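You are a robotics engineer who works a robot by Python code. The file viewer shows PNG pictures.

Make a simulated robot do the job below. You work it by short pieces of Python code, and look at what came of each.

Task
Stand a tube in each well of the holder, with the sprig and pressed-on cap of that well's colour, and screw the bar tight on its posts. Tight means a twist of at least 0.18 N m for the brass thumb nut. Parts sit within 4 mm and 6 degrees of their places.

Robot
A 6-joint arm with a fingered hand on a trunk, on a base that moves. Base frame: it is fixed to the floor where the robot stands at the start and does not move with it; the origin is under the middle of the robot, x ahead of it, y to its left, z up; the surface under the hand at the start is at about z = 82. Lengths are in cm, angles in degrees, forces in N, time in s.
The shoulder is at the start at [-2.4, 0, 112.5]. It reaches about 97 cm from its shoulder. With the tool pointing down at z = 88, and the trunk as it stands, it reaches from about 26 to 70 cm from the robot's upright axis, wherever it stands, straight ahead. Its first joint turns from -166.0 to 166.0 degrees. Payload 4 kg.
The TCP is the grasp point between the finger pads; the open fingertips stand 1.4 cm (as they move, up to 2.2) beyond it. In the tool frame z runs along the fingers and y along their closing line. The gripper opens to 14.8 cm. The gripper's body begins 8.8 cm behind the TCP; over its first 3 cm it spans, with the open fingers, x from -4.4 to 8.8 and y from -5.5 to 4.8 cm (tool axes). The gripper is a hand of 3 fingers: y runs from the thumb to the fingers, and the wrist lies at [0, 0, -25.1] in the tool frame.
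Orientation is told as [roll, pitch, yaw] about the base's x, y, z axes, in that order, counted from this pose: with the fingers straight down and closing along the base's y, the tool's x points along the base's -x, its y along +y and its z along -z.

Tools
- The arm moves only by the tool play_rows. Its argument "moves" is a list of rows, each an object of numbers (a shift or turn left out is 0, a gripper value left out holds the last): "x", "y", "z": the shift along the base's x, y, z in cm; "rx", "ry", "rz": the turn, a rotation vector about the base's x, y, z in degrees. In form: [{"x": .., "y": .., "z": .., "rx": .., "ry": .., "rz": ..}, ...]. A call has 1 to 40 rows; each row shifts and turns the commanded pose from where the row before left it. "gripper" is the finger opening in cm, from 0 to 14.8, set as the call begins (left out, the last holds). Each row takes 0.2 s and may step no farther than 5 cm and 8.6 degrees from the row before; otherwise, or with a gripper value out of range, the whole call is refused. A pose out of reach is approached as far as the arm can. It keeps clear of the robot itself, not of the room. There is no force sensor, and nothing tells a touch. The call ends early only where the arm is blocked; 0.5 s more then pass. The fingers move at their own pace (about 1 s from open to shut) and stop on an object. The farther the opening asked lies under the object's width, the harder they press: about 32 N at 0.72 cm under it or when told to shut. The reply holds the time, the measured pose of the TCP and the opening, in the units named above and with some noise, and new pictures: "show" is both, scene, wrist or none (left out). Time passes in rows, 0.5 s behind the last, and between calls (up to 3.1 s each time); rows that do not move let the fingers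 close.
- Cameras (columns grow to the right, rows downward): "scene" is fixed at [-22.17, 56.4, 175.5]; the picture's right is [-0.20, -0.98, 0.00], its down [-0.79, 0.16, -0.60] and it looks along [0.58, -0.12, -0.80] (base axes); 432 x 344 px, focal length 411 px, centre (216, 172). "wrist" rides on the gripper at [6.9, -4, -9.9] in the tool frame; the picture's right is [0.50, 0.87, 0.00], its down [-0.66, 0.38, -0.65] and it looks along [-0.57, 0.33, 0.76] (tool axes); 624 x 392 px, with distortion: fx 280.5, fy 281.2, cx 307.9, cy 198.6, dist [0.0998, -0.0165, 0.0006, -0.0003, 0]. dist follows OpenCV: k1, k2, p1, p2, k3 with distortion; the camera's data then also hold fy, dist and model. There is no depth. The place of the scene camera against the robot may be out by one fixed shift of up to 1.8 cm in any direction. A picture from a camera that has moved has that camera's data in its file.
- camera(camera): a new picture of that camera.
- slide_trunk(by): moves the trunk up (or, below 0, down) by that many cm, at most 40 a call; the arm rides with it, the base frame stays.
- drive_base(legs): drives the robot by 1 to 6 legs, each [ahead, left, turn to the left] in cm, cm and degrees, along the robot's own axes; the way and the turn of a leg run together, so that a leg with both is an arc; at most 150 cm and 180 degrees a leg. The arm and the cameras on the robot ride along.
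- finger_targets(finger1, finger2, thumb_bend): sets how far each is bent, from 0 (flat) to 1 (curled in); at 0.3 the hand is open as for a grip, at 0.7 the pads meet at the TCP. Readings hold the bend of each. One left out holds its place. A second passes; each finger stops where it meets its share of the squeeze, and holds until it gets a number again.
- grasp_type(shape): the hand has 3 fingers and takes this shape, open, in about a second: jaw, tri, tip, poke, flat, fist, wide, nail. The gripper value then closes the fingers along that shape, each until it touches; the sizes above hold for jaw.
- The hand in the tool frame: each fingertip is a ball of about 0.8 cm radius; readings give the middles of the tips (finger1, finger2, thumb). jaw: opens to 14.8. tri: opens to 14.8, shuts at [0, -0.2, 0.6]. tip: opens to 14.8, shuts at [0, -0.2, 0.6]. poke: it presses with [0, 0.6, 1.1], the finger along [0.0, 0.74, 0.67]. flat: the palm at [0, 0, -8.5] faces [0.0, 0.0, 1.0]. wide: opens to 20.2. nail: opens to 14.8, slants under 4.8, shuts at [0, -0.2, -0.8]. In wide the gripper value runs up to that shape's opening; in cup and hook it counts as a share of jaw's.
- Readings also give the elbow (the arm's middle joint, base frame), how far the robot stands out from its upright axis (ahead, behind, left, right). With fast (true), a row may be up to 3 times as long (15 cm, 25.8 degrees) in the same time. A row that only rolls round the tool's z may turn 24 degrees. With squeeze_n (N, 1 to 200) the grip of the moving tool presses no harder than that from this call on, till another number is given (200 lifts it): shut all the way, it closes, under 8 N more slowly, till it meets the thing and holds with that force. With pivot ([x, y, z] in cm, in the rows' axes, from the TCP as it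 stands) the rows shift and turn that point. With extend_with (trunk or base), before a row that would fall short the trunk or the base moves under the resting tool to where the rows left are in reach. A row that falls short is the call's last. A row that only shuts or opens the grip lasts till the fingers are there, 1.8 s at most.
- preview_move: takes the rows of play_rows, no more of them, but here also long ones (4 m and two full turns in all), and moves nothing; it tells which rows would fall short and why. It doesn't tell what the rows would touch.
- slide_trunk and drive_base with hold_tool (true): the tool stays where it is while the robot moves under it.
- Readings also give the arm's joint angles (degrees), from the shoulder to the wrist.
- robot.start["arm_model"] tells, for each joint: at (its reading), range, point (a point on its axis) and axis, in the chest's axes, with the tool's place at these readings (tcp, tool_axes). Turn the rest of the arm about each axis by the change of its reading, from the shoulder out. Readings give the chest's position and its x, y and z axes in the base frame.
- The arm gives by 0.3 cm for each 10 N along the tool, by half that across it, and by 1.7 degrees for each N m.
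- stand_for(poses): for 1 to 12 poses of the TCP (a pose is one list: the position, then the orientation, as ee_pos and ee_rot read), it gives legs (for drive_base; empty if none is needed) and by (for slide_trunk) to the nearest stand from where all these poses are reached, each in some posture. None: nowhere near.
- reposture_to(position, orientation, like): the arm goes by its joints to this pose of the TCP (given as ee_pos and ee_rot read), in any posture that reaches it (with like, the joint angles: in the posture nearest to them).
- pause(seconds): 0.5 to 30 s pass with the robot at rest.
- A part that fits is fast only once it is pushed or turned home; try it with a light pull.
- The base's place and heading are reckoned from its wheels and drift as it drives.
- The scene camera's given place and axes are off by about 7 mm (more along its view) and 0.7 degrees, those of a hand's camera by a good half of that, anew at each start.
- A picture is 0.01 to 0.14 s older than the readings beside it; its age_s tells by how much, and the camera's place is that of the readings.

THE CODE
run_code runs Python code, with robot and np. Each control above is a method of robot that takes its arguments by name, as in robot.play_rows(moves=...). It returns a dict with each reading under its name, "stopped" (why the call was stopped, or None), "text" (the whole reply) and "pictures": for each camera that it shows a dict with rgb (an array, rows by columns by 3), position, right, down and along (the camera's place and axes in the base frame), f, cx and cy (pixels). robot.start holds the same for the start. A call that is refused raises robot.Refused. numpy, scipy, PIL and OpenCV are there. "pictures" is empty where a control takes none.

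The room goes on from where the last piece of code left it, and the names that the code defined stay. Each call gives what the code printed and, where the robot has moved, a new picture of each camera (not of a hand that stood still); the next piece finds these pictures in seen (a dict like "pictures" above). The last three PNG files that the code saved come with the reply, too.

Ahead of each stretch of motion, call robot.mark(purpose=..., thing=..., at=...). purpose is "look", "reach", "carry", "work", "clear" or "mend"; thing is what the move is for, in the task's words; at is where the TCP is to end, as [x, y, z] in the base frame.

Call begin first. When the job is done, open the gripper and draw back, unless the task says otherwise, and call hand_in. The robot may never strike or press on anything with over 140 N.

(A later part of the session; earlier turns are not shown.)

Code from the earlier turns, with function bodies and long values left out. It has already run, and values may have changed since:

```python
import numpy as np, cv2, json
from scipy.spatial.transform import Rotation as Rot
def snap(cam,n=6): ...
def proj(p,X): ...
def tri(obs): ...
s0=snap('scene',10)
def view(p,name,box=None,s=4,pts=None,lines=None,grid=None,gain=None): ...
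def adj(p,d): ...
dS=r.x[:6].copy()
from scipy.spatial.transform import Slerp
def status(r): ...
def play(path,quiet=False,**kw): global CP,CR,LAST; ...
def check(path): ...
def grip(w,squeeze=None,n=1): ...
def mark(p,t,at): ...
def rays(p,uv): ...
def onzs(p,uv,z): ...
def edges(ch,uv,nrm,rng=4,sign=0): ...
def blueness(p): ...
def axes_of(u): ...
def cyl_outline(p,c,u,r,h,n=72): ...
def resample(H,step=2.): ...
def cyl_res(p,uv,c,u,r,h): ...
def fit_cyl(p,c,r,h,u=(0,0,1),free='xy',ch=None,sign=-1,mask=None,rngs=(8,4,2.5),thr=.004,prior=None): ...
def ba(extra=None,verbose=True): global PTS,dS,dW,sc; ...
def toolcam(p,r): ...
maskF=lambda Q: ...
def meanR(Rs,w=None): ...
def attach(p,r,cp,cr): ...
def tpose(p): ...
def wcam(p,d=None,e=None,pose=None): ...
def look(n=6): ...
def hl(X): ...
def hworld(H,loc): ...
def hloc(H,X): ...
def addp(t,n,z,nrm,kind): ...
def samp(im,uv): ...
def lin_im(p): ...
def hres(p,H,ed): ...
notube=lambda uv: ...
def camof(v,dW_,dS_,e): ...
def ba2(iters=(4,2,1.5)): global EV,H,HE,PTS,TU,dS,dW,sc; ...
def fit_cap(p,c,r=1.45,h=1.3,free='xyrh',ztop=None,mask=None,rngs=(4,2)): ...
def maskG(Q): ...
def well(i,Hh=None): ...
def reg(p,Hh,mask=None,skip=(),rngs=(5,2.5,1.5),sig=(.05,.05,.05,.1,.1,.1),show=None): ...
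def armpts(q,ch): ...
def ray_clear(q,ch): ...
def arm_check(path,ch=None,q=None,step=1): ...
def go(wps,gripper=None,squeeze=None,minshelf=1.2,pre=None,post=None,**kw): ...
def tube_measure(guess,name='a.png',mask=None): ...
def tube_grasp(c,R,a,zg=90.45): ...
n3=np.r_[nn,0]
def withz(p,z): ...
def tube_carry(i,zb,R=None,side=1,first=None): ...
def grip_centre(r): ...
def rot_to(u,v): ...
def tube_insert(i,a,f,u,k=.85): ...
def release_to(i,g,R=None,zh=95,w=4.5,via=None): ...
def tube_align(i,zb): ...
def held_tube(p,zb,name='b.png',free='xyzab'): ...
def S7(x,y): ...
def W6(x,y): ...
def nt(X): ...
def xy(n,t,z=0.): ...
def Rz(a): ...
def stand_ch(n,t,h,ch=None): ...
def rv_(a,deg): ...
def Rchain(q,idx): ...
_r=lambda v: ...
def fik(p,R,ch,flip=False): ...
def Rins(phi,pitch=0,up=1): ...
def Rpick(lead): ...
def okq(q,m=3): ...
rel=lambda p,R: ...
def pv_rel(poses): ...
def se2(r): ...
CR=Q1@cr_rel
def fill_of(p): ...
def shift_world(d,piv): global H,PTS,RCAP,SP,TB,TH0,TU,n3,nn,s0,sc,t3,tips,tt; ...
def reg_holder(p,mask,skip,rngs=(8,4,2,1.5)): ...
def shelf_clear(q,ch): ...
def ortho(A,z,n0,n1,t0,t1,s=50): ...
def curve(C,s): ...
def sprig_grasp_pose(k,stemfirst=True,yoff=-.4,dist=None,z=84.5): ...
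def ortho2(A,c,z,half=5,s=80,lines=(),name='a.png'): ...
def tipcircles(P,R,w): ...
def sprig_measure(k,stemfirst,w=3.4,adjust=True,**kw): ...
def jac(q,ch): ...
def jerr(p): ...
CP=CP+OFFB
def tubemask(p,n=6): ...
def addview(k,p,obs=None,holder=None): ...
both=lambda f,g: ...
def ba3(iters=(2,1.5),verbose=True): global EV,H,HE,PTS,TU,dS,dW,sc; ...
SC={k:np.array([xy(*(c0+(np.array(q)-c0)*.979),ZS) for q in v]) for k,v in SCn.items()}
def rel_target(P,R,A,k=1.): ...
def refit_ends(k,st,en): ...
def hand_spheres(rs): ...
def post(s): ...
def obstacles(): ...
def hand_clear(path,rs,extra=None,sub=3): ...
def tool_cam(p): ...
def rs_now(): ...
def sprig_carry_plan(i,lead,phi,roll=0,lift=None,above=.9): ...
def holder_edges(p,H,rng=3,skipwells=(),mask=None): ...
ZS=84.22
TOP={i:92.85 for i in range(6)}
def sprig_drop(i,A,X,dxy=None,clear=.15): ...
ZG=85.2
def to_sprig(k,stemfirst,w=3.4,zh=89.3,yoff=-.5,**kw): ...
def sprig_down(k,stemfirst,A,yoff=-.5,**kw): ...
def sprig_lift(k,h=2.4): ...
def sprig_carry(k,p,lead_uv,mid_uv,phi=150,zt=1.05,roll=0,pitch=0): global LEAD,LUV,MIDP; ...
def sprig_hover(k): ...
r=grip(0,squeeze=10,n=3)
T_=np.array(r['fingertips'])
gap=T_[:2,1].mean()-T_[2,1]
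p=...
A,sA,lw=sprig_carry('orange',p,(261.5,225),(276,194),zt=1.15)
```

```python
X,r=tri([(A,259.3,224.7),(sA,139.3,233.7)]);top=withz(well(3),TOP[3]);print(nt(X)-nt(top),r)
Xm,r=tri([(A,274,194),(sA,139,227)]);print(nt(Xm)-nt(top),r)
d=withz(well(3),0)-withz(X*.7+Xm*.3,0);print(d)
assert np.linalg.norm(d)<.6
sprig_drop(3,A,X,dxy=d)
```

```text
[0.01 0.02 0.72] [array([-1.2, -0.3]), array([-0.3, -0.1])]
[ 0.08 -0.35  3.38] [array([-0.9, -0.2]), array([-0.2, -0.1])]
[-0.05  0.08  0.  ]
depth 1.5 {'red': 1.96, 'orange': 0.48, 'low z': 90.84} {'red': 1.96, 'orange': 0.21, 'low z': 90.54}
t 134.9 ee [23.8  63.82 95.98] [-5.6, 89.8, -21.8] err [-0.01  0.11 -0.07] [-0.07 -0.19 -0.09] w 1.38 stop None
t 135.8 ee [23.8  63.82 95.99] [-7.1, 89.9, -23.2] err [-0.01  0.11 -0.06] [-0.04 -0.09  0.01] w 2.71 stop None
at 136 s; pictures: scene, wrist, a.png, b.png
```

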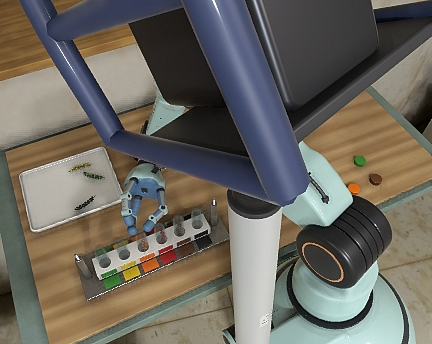

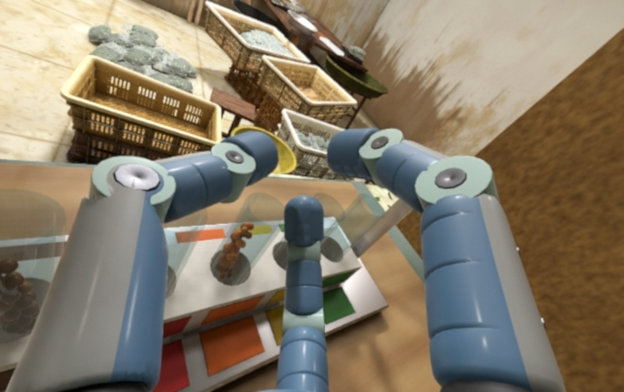

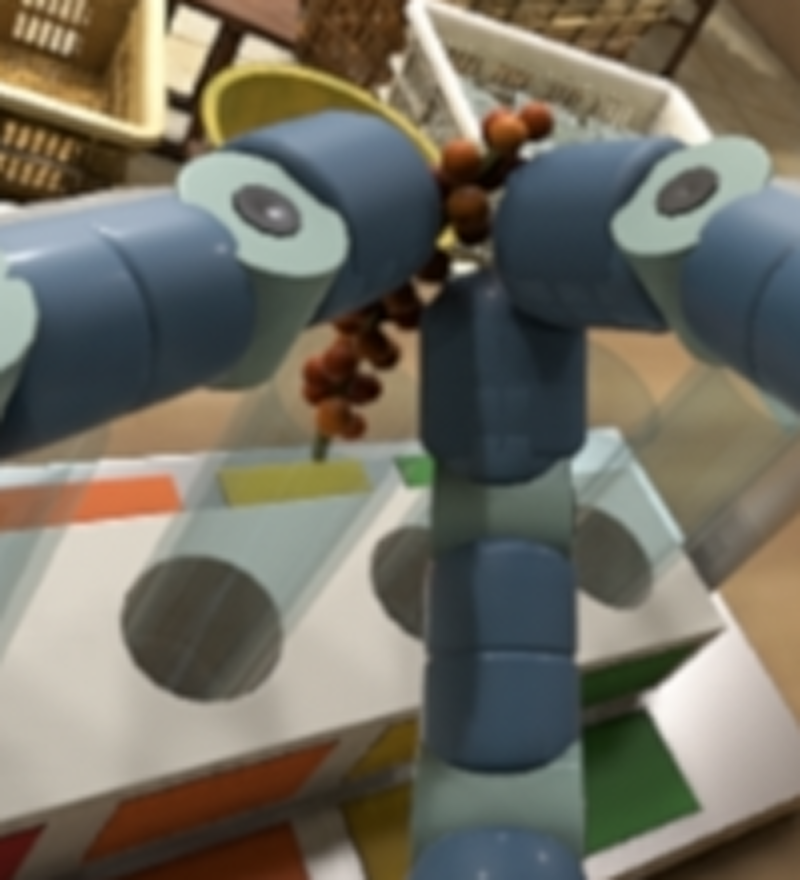

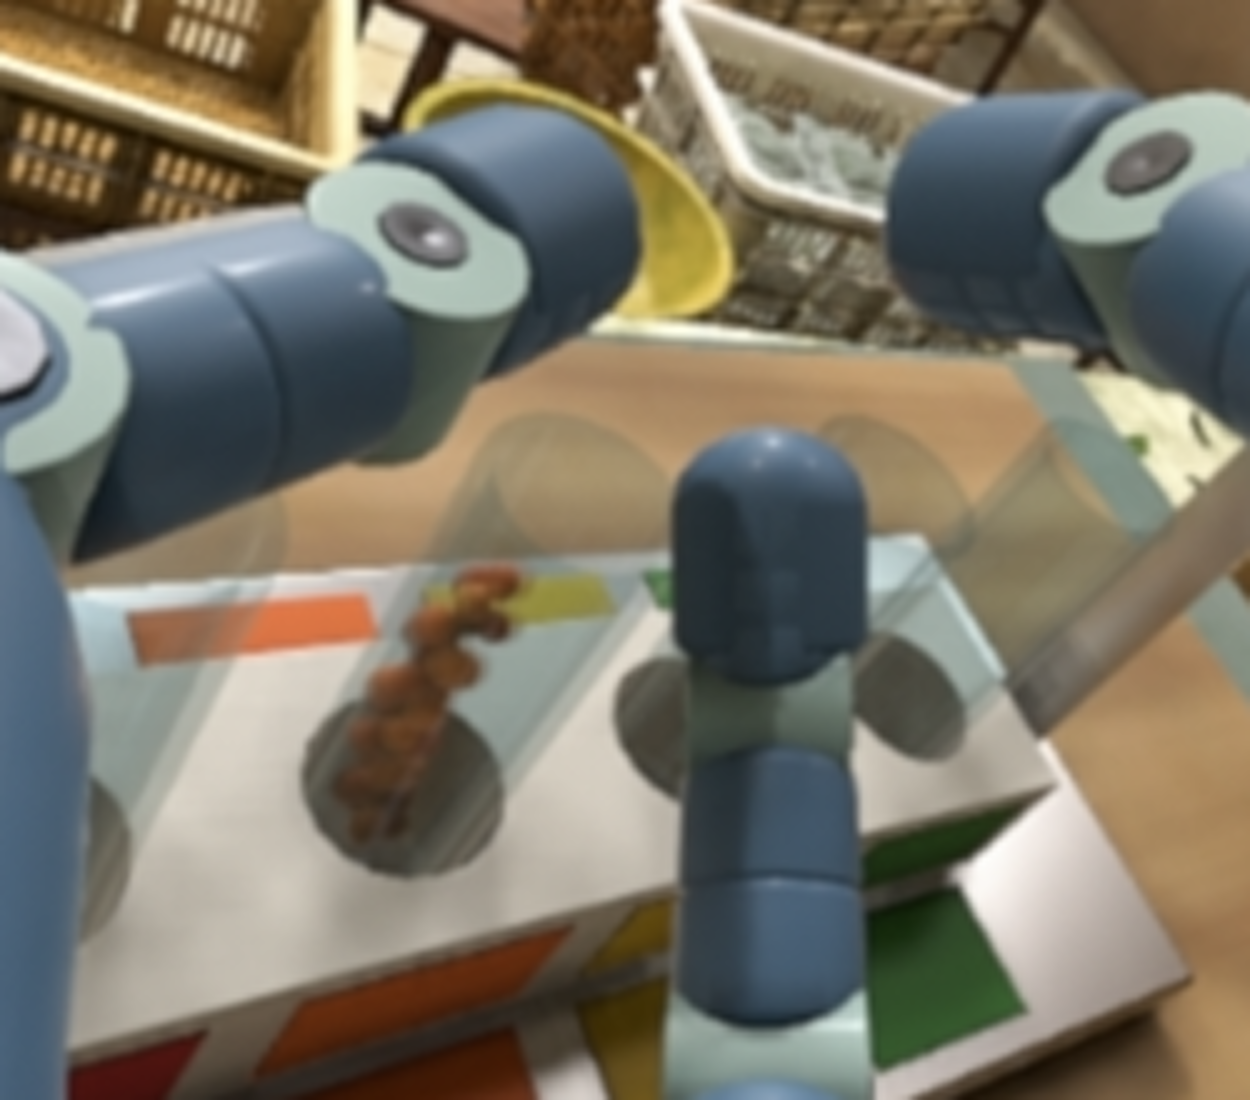

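```python
p,A=to_sprig('green',False,dist=2.1)
```

```text
hover z 87.8 22 {'ok': True, 'shelf': np.float64(1.6208881039702243), 'qmin': array([ -34.27,   38.36,    0.  ,   71.33,   -4.75,   52.28, -107.86]), 'qmax': array([-13.99,  54.74,   0.  ,  92.97,  49.1 , 107.49, -70.05]), 'qend': array([ -30.02,   48.91,    0.  ,   71.33,   -4.75,   53.25, -107.86]), 'dq': np.float64(6.674454101742526)} {'orange': 0.78, 'low z': 86.35}
t 140.6 ee [47.2  74.55 87.75] [0.1, 0.2, 67.7] err [ 0.03  0.14 -0.05] [-0.15  0.17  0.33] w 3.52 stop None
lateral [-0.28 -0.31] width 1.230000000000001 rows 19 0.17 0.53
at 141 s; pictures: scene, wrist, a.png
```

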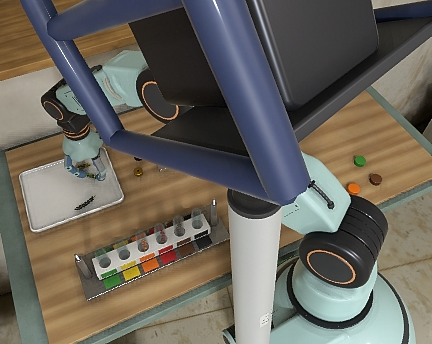

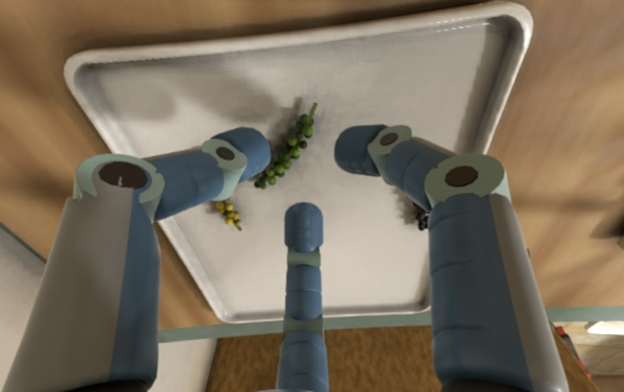

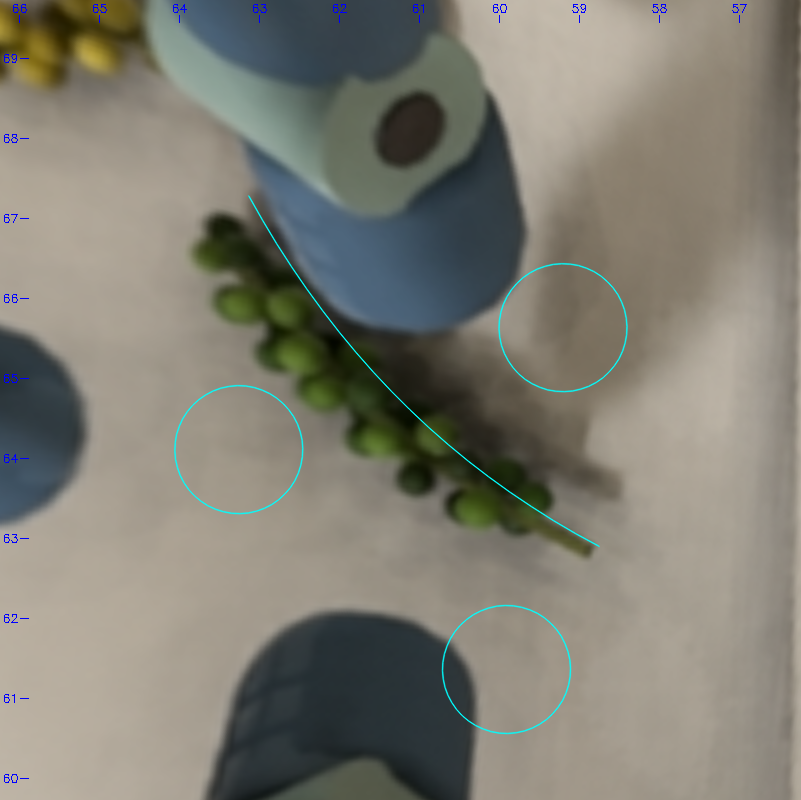

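```python
SC['green']=np.array([xy(58.85,62.84,ZS),xy(61.5,64.55,ZS),xy(63.56,66.8,ZS)])
P,R=sprig_grasp_pose('green',False,z=ZG,yoff=-.5,dist=2.1)
ortho2(A,SC['green'][1],ZS,lines=[curve(SC['green'],np.linspace(0,1,20))]+tipcircles(P,R,3.4))
import shutil;shutil.copy('a.png','b.png')
p,A=sprig_down('green',False,A,dist=2.1)
ortho2(A,SC['green'][1],ZS,lines=[curve(SC['green'],np.linspace(0,1,20))]+tipcircles(P,R,3.4))
```

```text
t 142.5 ee [43.39 77.03 85.17] [-0.1, 0.2, 49.3] err [ 0.14  0.12 -0.03] [-0.22  0.05 -0.01] w 3.52 stop None
off [ 0.07  0.05 -0.05] [('cmd', np.float64(85.2)), ('ee', np.float64(85.17)), ('cam', np.float64(85.1))]
at 143 s; pictures: scene, wrist, b.png, a.png
```

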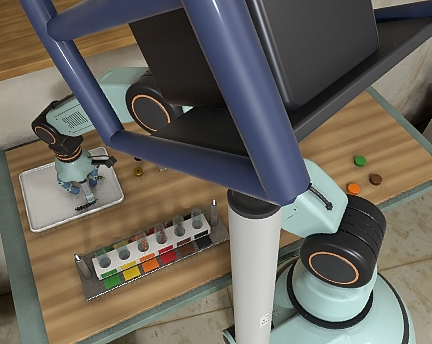

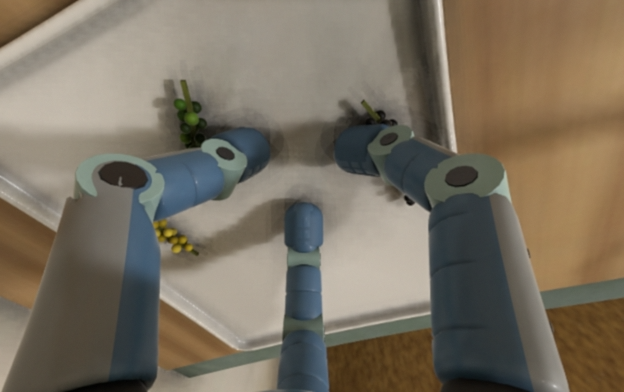

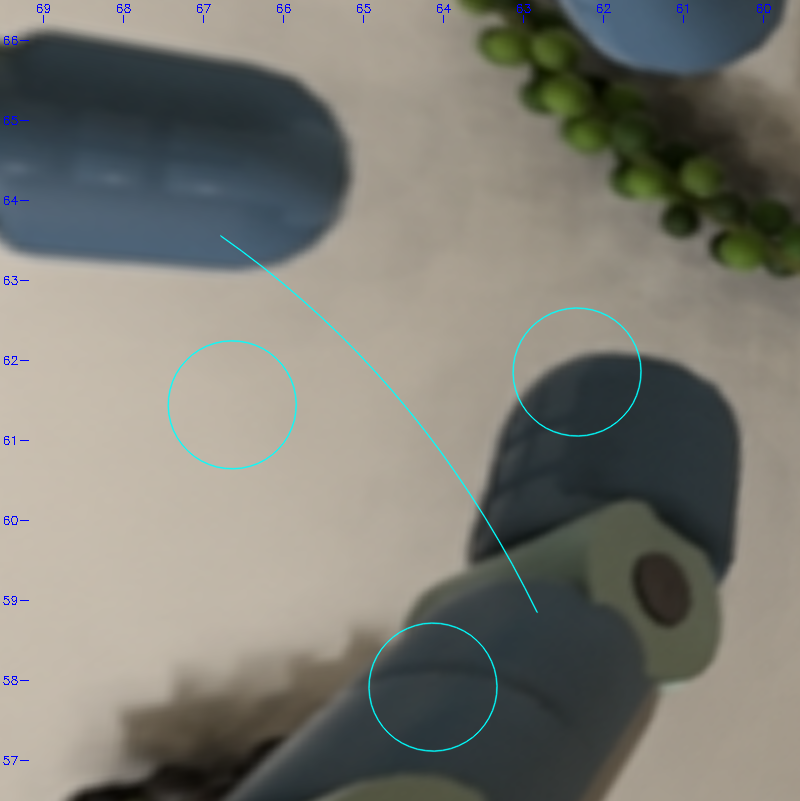

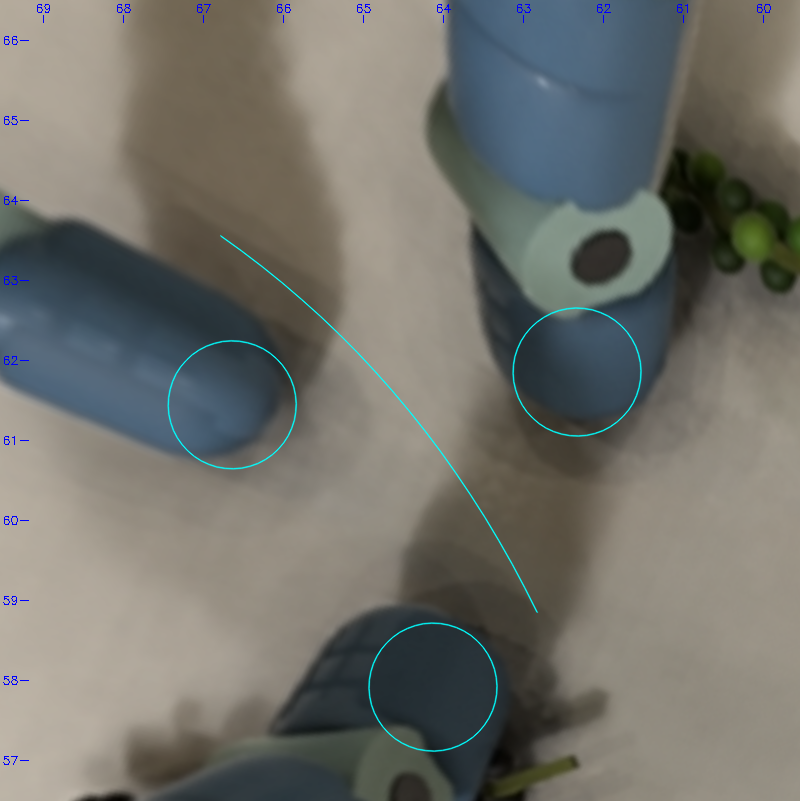

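```python
SC['green']=np.array([xy(62.84,58.85,ZS),xy(64.55,61.5,ZS),xy(66.8,63.56,ZS)])
print([nt(x) for x in SC['black']],[nt(x) for x in SC['yellow']])
P,R=sprig_grasp_pose('green',False,z=ZG,yoff=-.5,dist=2.1)
ortho2(A,SC['black'][1],ZS,lines=[curve(SC['black'],np.linspace(0,1,20))]);shutil.copy('a.png','b.png')
ortho2(A,SC['green'][1],ZS,lines=[curve(SC['green'],np.linspace(0,1,20))]+tipcircles(P,R,3.4))
s_=snap('scene',8);sA=adj(dict(s0,rgb=s_['rgb']),dS)
view(sA,'c.png',(50,150,130,230),12,lines=[proj(sA,curve(SC[k],np.linspace(0,1,20))) for k in('black','green','yellow')])
```

```text
[array([58.12, 62.86, 84.22]), array([56.84, 65.65, 84.22]), array([56.36, 68.64, 84.22])] [array([68.79, 67.12, 84.22]), array([69.18, 64.08, 84.22]), array([68.79, 60.95, 84.22])]
at 143 s; pictures: b.png, a.png, c.png
```

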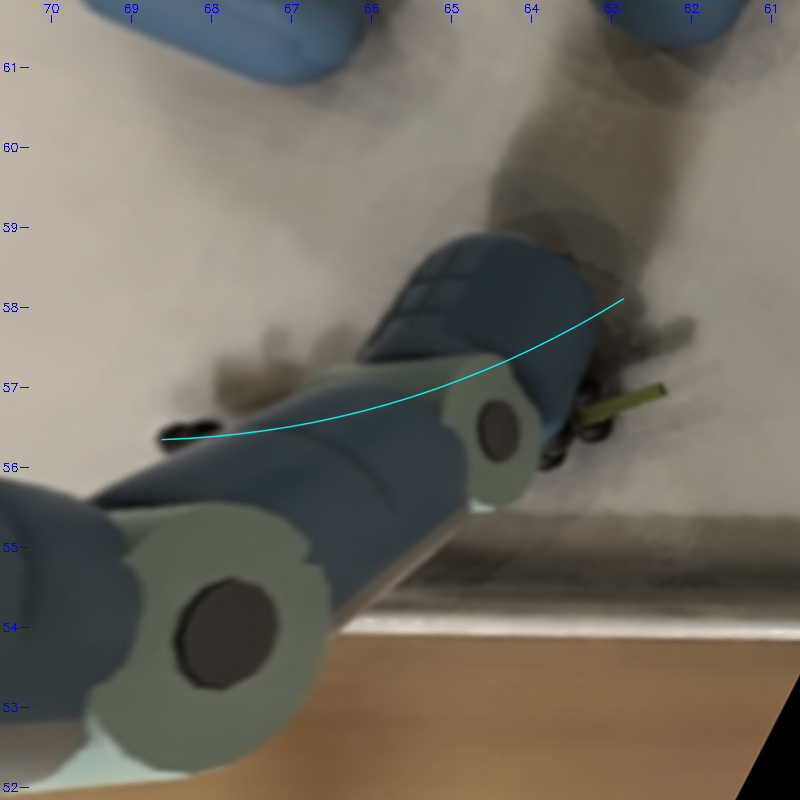

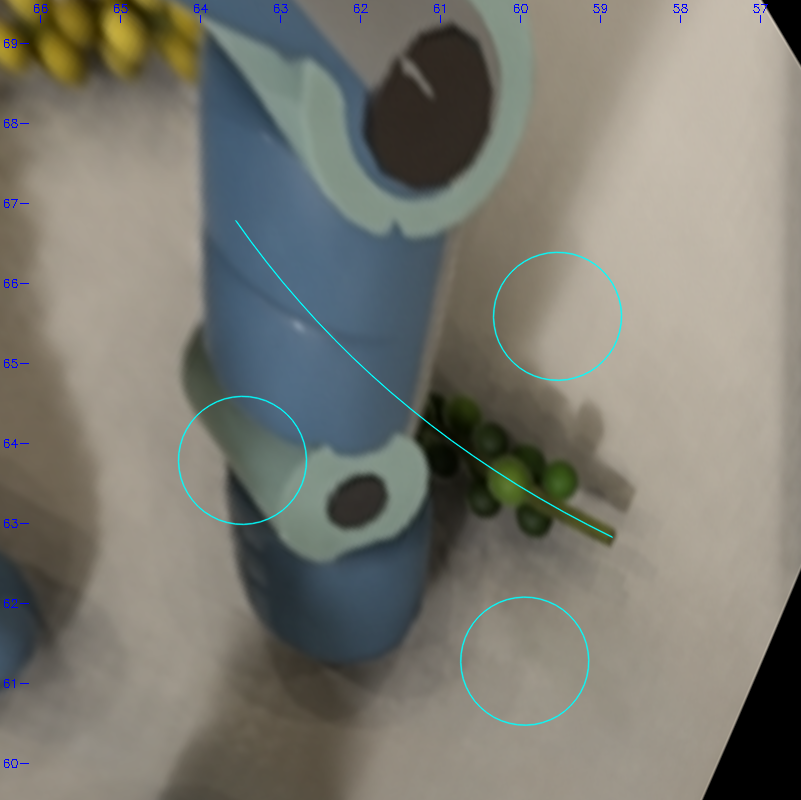

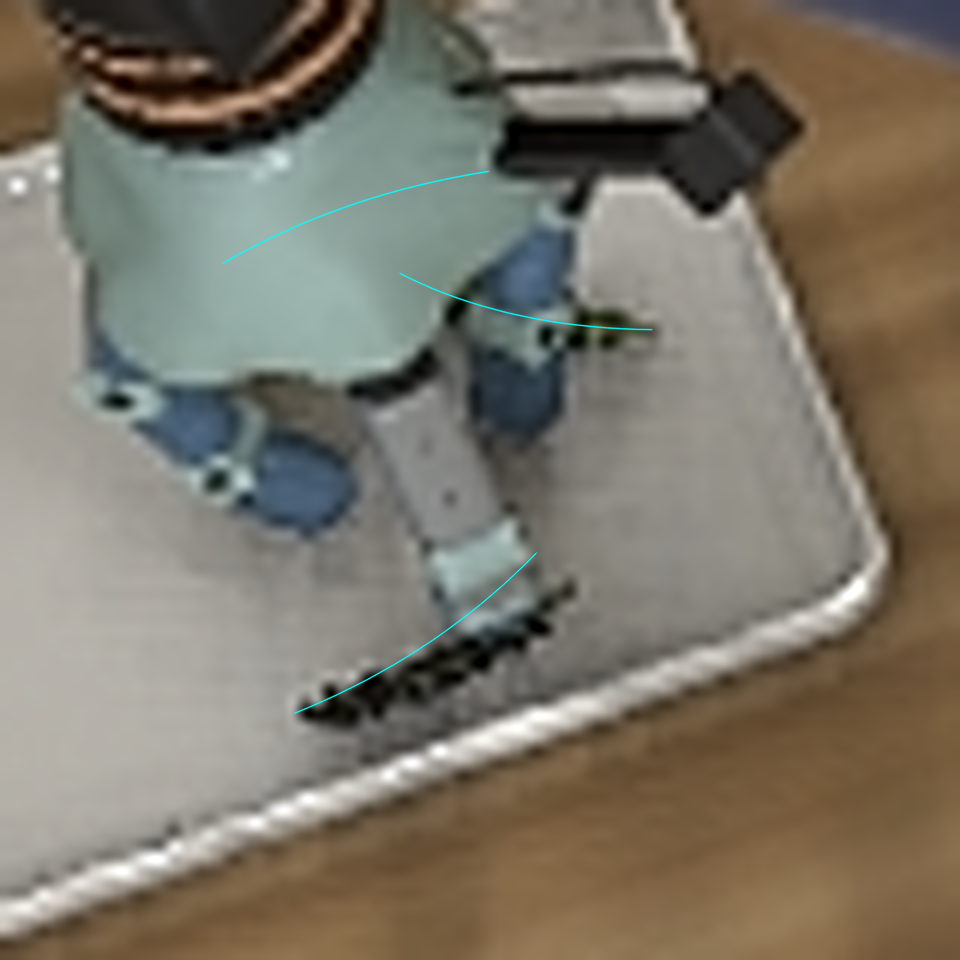

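```python
P,R=sprig_grasp_pose('green',False,z=ZG,yoff=-.5,dist=2.1)
T,_=rel_target(P,R,A,.3)
sl=Slerp([0,1],Rot.from_matrix([CR,R]))
mark('mend','green sprig',P)
go([(CP+[0,0,2.0]+.3*n3,sl(.03).as_matrix()),(T+[0,0,2.0],R),(T,R)],v=2.5,acc=1,vend=.3,blend=.8)
p=look();A=wcam(p);print('off',A['tP']-P,[(k_,round(v[0][2],2)) for k_,v in p['src'].items()])
ortho2(A,SC['green'][1],ZS,lines=[curve(SC['green'],np.linspace(0,1,20))]+tipcircles(P,R,3.4))
```

```text
t 144.6 ee [47.16 74.46 85.1 ] [0.1, 0.1, 68.5] err [ 0.    0.03 -0.12] [-0.06  0.13  0.04] w 3.52 stop None
off [ 0.04  0.   -0.04] [('cmd', np.float64(85.22)), ('ee', np.float64(85.1)), ('cam', np.float64(85.2))]
at 145 s; pictures: scene, wrist, a.png
```

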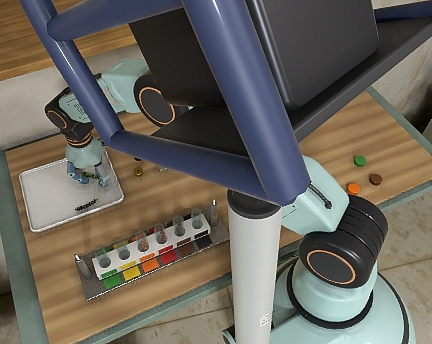

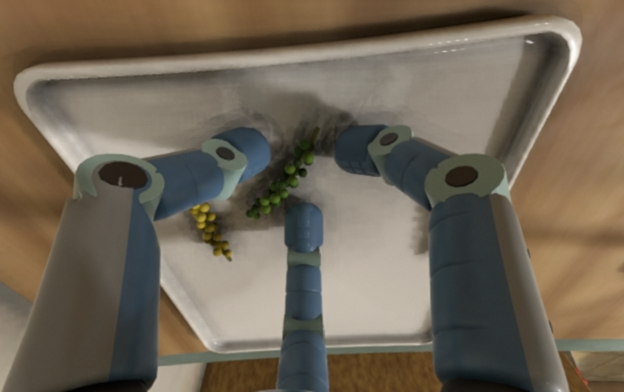

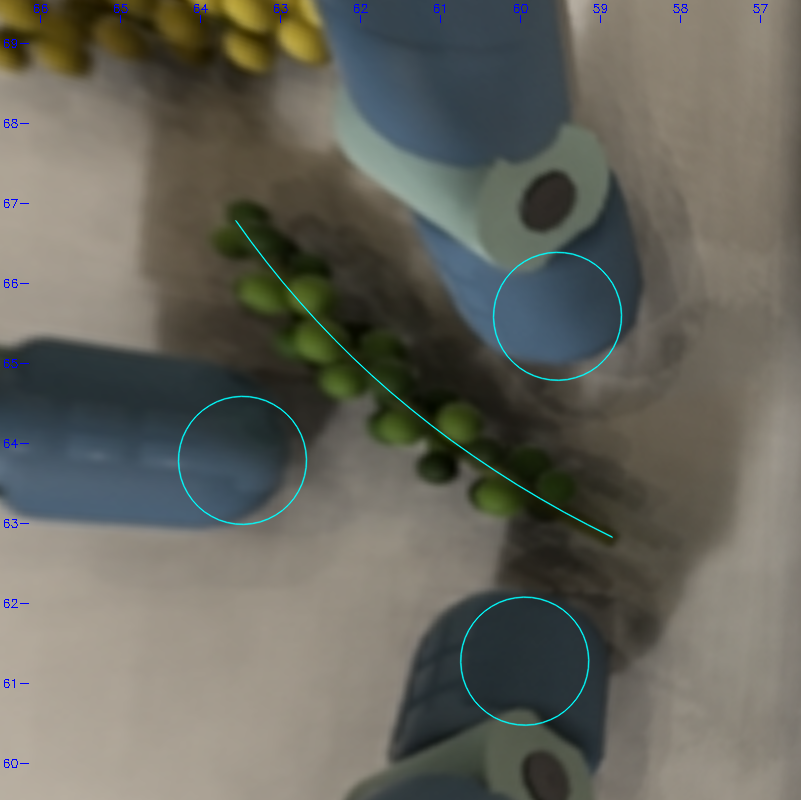

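```python
mark('reach','green sprig',CP)
r=grip(0,squeeze=10,n=3);ft=np.array(r['fingertips']);print(ft)
gap=ft[:2,1].mean()-ft[2,1];print(gap)
if gap<2.25:p=sprig_lift('green')
else:p=look();view(p,'a.png',(200,90,420,280),5,grid=10)
```

```text
t 146.3 ee [47.21 74.5  85.23] [0.1, 0.1, 68.5] err [0.05 0.07 0.01] [-0.06  0.13  0.04] w 1.46 stop None
[[ 0.62  0.74  0.29]
 [-0.8   0.76  0.29]
 [ 0.01 -1.21  0.32]]
1.96
t 147.7 ee [46.3  74.21 87.64] [0.0, 0.1, 68.5] err [-0.03 -0.02  0.02] [-0.09  0.04  0.04] w 1.36 stop None
[[0.62, 0.74, 0.29], [-0.76, 0.72, 0.27], [0.01, -1.25, 0.43]]
at 148 s; pictures: scene, wrist, a.png
```

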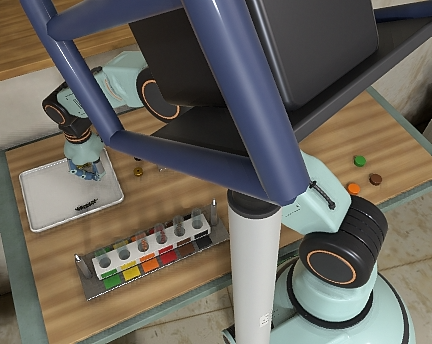

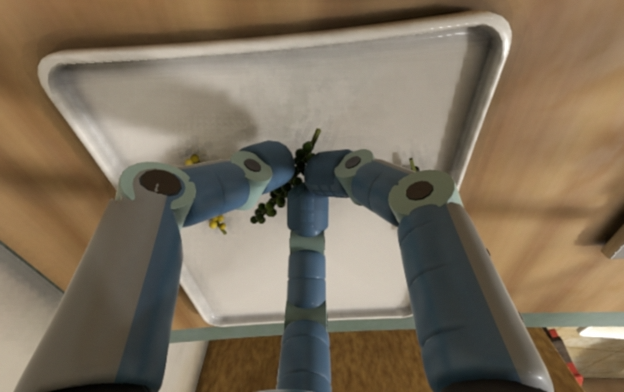

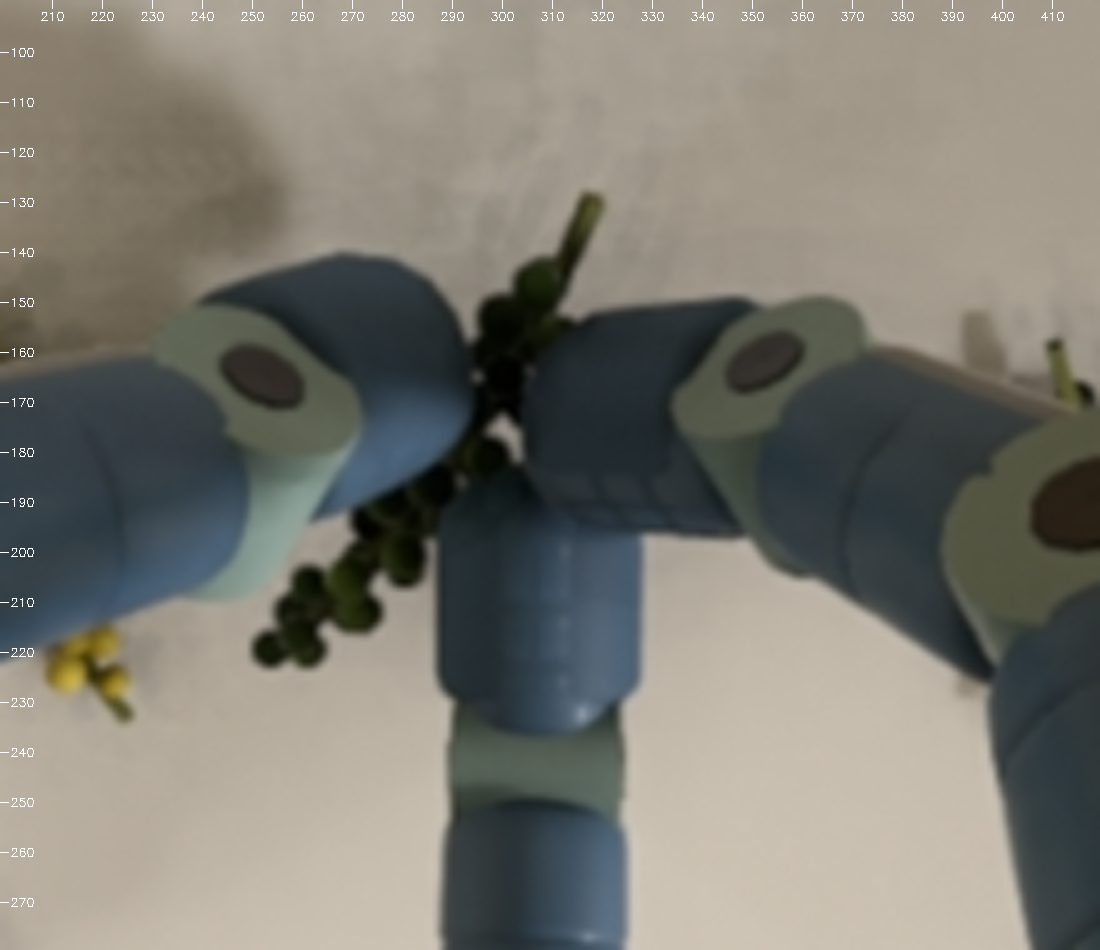

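```python
A,sA,lw=sprig_carry('green',p,(256,221),(277,197),zt=1.05)
```

```text
lead [-4.27 -0.54  1.05] mid [-2.08 -0.3   1.  ]
22 {'ok': True, 'shelf': np.float64(1.921132520964421), 'qmin': array([ -35.62,   39.65,    0.  ,   67.24,   -4.62,   51.96, -107.59]), 'qmax': array([-22.44,  56.42,   0.  ,  87.67,  59.58, 107.26, -61.45]), 'qend': array([-24.28,  56.42,   0.  ,  86.21,  59.58, 103.65, -62.38]), 'dq': np.float64(6.846259574455843)} {'green': 0.5, 'low z': 86.3}
t 152.6 ee [21.77 72.86 97.86] [159.9, 89.8, 143.6] err [ 0.14 -0.01 -0.16] [ 0.12  0.16 -0.19] w 1.41 stop None
reg [ 0.01  0.05 -0.02  0.01  0.17  0.02] 117 res 0.29
[[0.59, 0.63, 0.38], [-0.76, 0.72, 0.27], [0.01, -1.34, 0.5]]
lead-top [ 0.1  -0.02  0.78] mid-top [0.28 0.15 2.97]
at 153 s; pictures: scene, wrist, a.png, b.png
```

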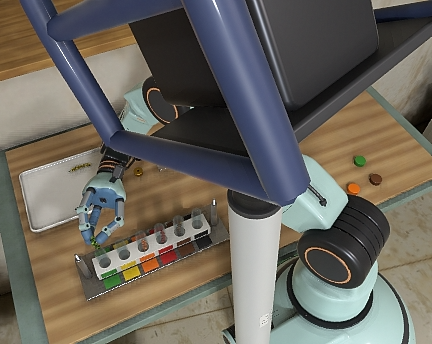

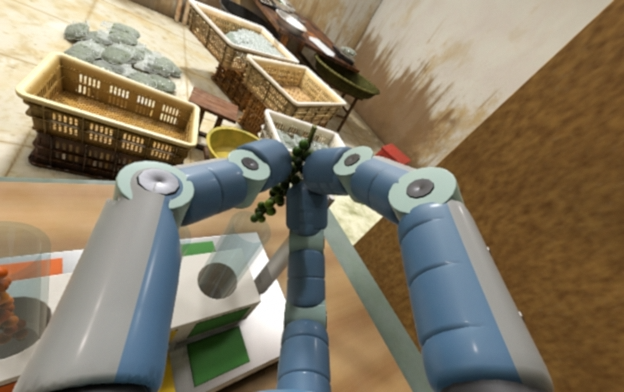

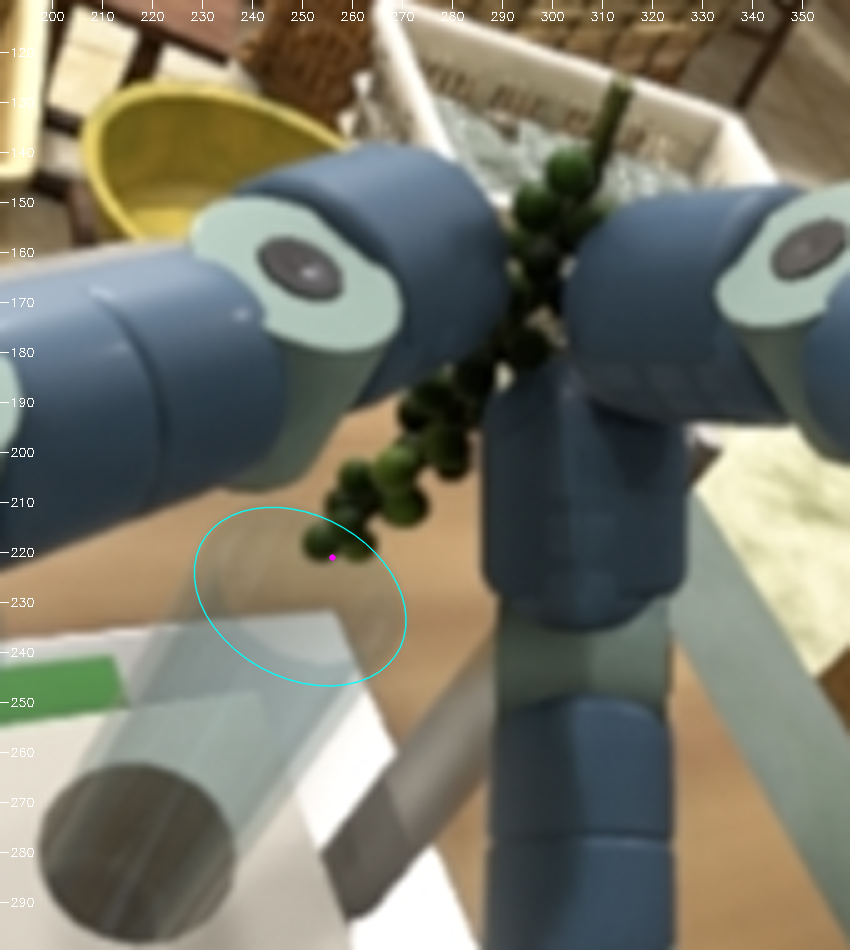

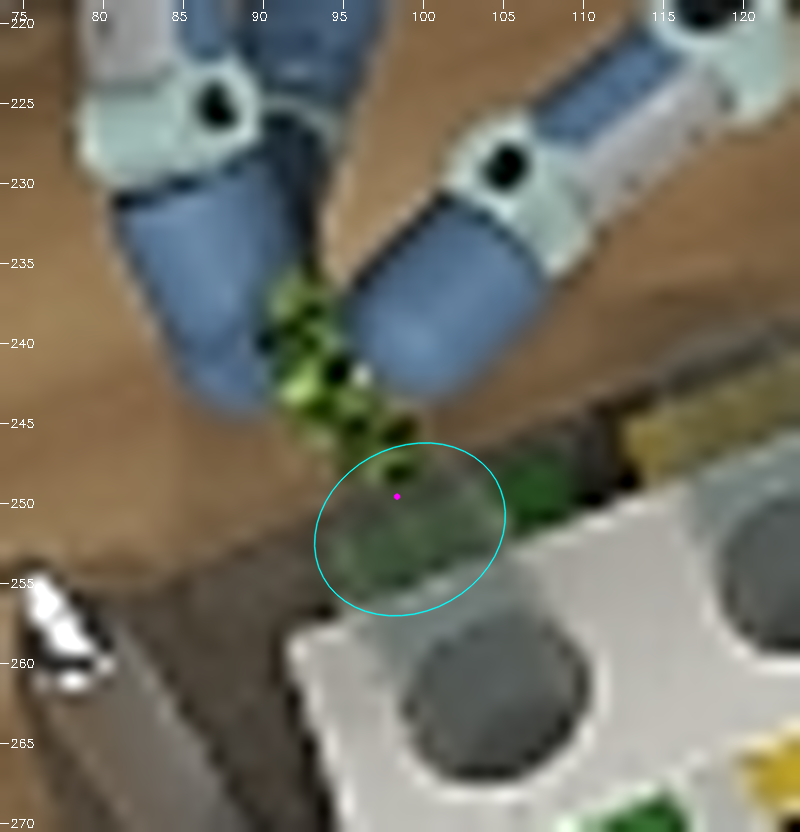

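```python
X,r=tri([(A,257,219.5),(sA,98.6,248.3)]);top=withz(well(5),TOP[5]);print(nt(X)-nt(top),r)
Xm,r=tri([(A,276,195),(sA,94.3,244)]);print(nt(Xm)-nt(top),r)
d=withz(well(5),0)-withz(X*.7+Xm*.3,0);print(d)
assert np.linalg.norm(d)<.7
sprig_drop(5,A,X,dxy=d)
```

```text
[ 0.21 -0.16  1.06] [array([-0.4, -0. ]), array([-0.1, -0. ])]
[0.31 0.13 3.13] [array([2.3, 0.3]), array([0.6, 0.1])]
[-0.25  0.01  0.  ]
depth 0.9 {'yellow': 1.9, 'green': 0.36, 'low z': 90.75} {'yellow': 1.9, 'green': 0.2, 'low z': 90.5}
t 153.8 ee [21.32 72.97 95.95] [143.7, 89.9, 127.6] err [-0.05  0.09 -0.11] [0.08 0.06 0.01] w 1.4 stop None
t 155.1 ee [21.31 72.97 95.97] [142.6, 89.8, 126.3] err [-0.06  0.09 -0.09] [ 0.16  0.12 -0.19] w 2.66 stop None
at 155 s; pictures: scene, wrist, a.png, b.png
```

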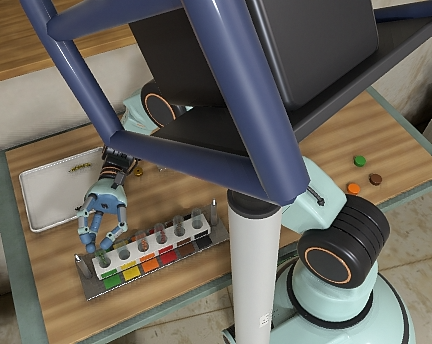

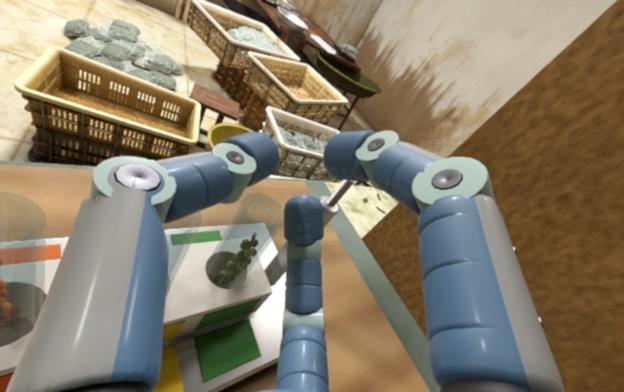

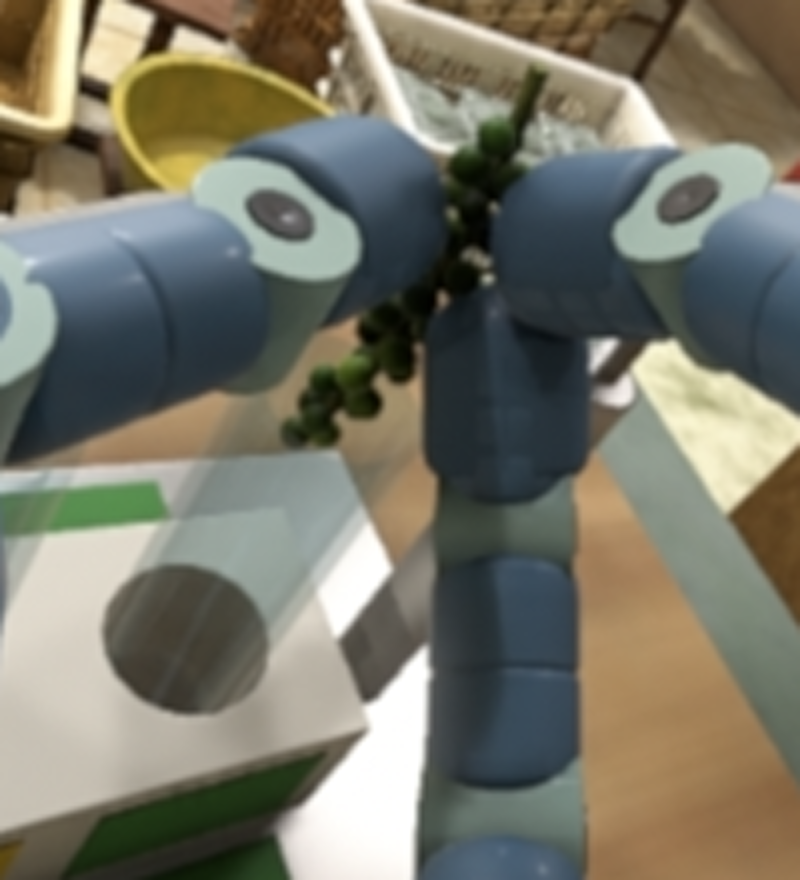

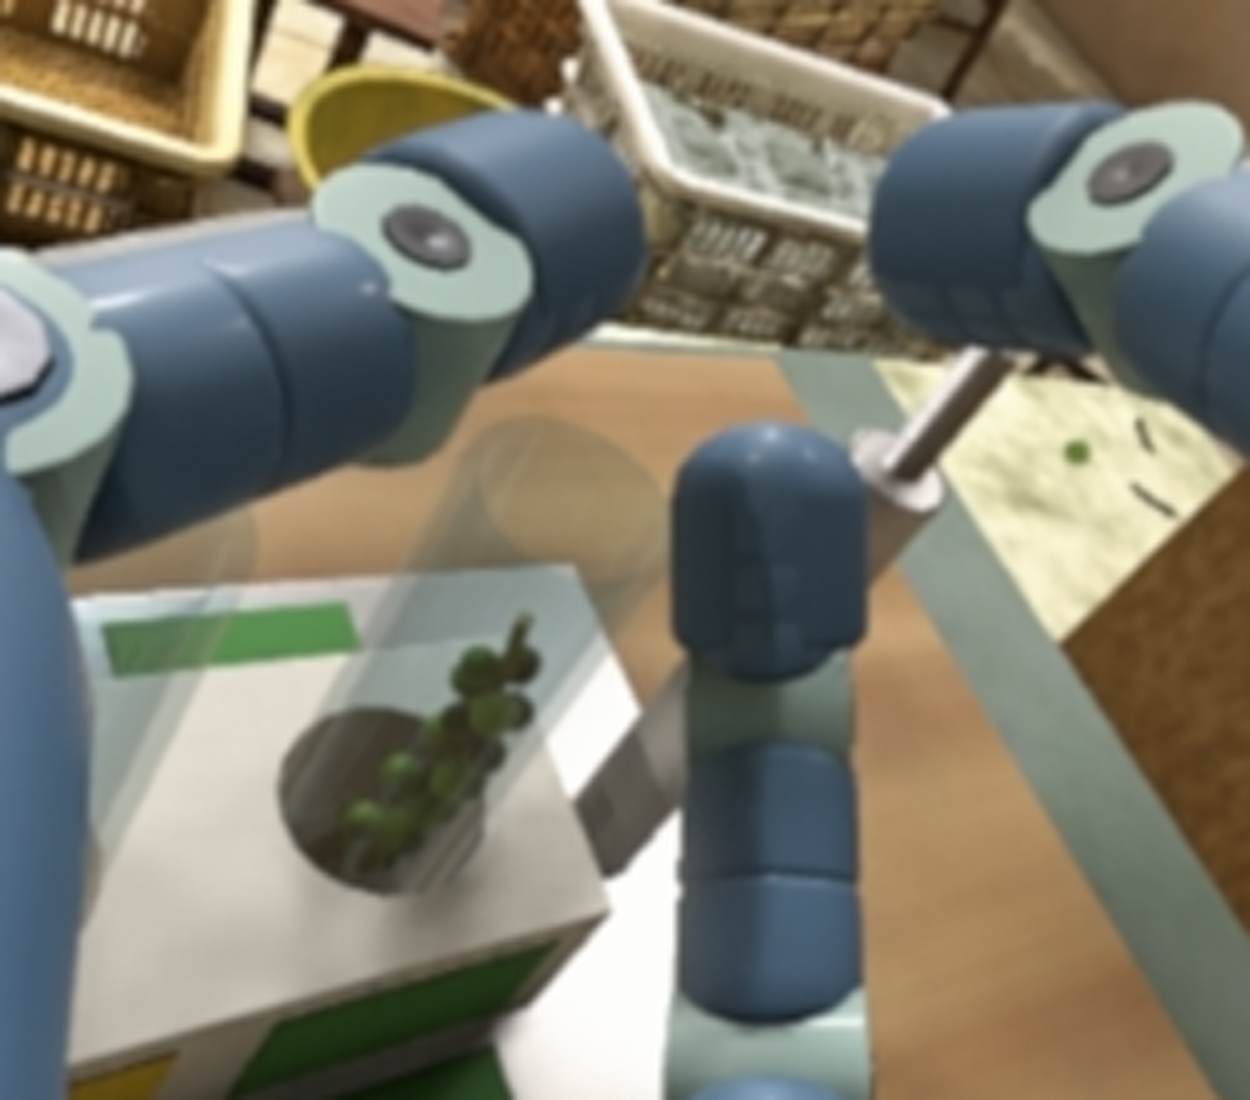

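```python
PV={}
PV['g']=look()
p,A=to_sprig('yellow',True,dist=1.8,adjust=False) if False else (None,None)
def sprig_measure(k,stemfirst,w=3.4,adjust=True,**kw):
    p=look();A=wcam(p);P,R=sprig_grasp_pose(k,stemfirst,**kw)
    ortho2(A,SC[k][1],ZS,lines=[curve(SC[k],np.linspace(0,1,20))]+tipcircles(P,R,w));return p,A
p,A=to_sprig('yellow',True,dist=1.8)
```

```text
hover z 86.05 25 {'ok': True, 'shelf': np.float64(1.4687785397271576), 'qmin': array([ -37.02,   43.52,    0.  ,   50.93,   -4.16,   60.95, -140.33]), 'qmax': array([-22.97,  60.63,   0.  ,  83.98,  58.29, 110.62, -62.94]), 'qend': array([ -29.02,   60.06,    0.  ,   50.93,   -4.16,   62.41, -140.33]), 'dq': np.float64(6.823032139739027)} {'green': 0.74, 'low z': 84.6}
t 160.6 ee [51.59 77.58 85.85] [0.2, 0.2, 98.0] err [-0.01  0.05 -0.2 ] [-0.23  0.17  0.08] w 3.44 stop None
at 161 s; pictures: scene, wrist, a.png
```

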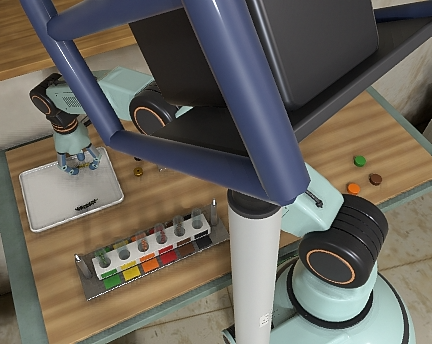

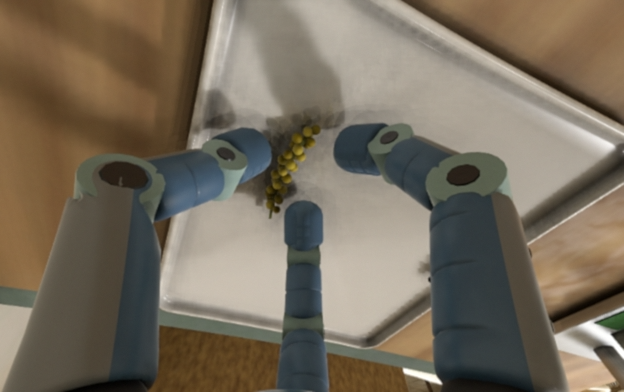

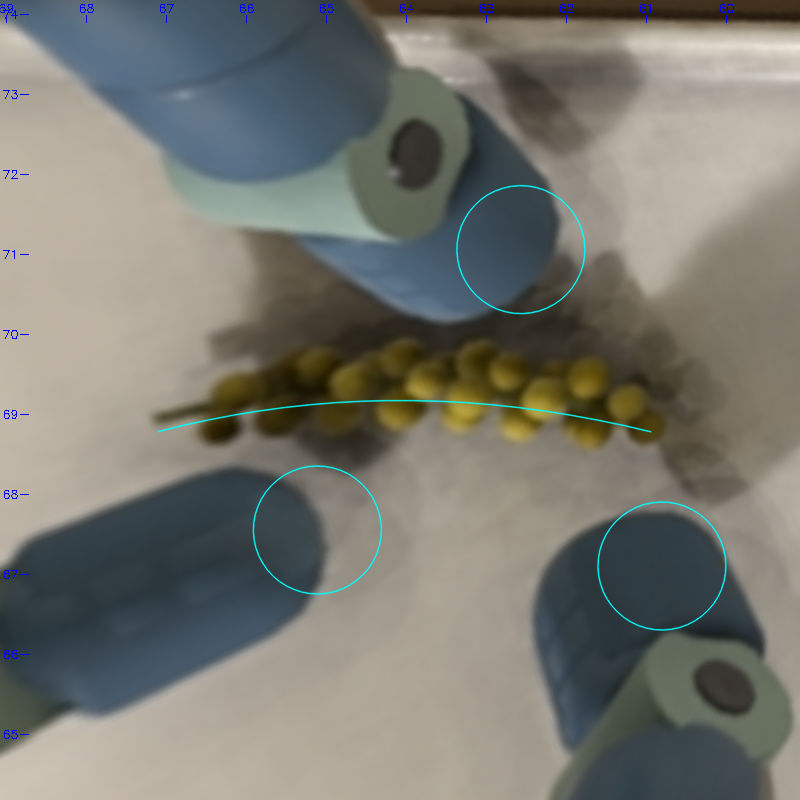

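```python
SC['yellow']=SC['yellow']+.12*n3
p,A=sprig_down('yellow',True,A,dist=1.8)
z=[v[0][2] for k_,v in p['src'].items() if k_!='cmd'];print(z)
if np.mean(z)>85.08:
    r=grip(0,squeeze=10,n=3);ft=np.array(r['fingertips']);print(ft)
    gap=ft[:2,1].mean()-ft[2,1];print(gap)
    if gap<2.25:p=sprig_lift('yellow')
    else:p=look();view(p,'a.png',(200,90,420,280),5,grid=10)
```

```text
t 161.5 ee [51.7  77.56 85.13] [0.2, 0.2, 97.9] err [-0.    0.01 -0.16] [-0.23  0.17 -0.02] w 3.44 stop None
off [ 0.03  0.01 -0.06] [('cmd', np.float64(85.29)), ('ee', np.float64(85.13)), ('cam', np.float64(85.08))]
[np.float64(85.13), np.float64(85.0763804627991)]
t 163.2 ee [51.75 77.57 85.17] [0.2, 0.2, 98.0] err [ 0.05  0.02 -0.12] [-0.23  0.17  0.08] w 1.7 stop None
[[ 0.61  0.44  0.26]
 [-0.69  0.61  0.31]
 [ 0.03 -1.47  0.36]]
1.995
t 164.7 ee [50.79 77.36 87.4 ] [0.2, 0.2, 98.0] err [-0.09  0.01 -0.29] [-0.23  0.17  0.08] w 1.59 stop None
[[0.48, 0.55, 0.28], [-0.69, 0.61, 0.31], [0.03, -1.47, 0.36]]
at 165 s; pictures: scene, wrist, a.png
```

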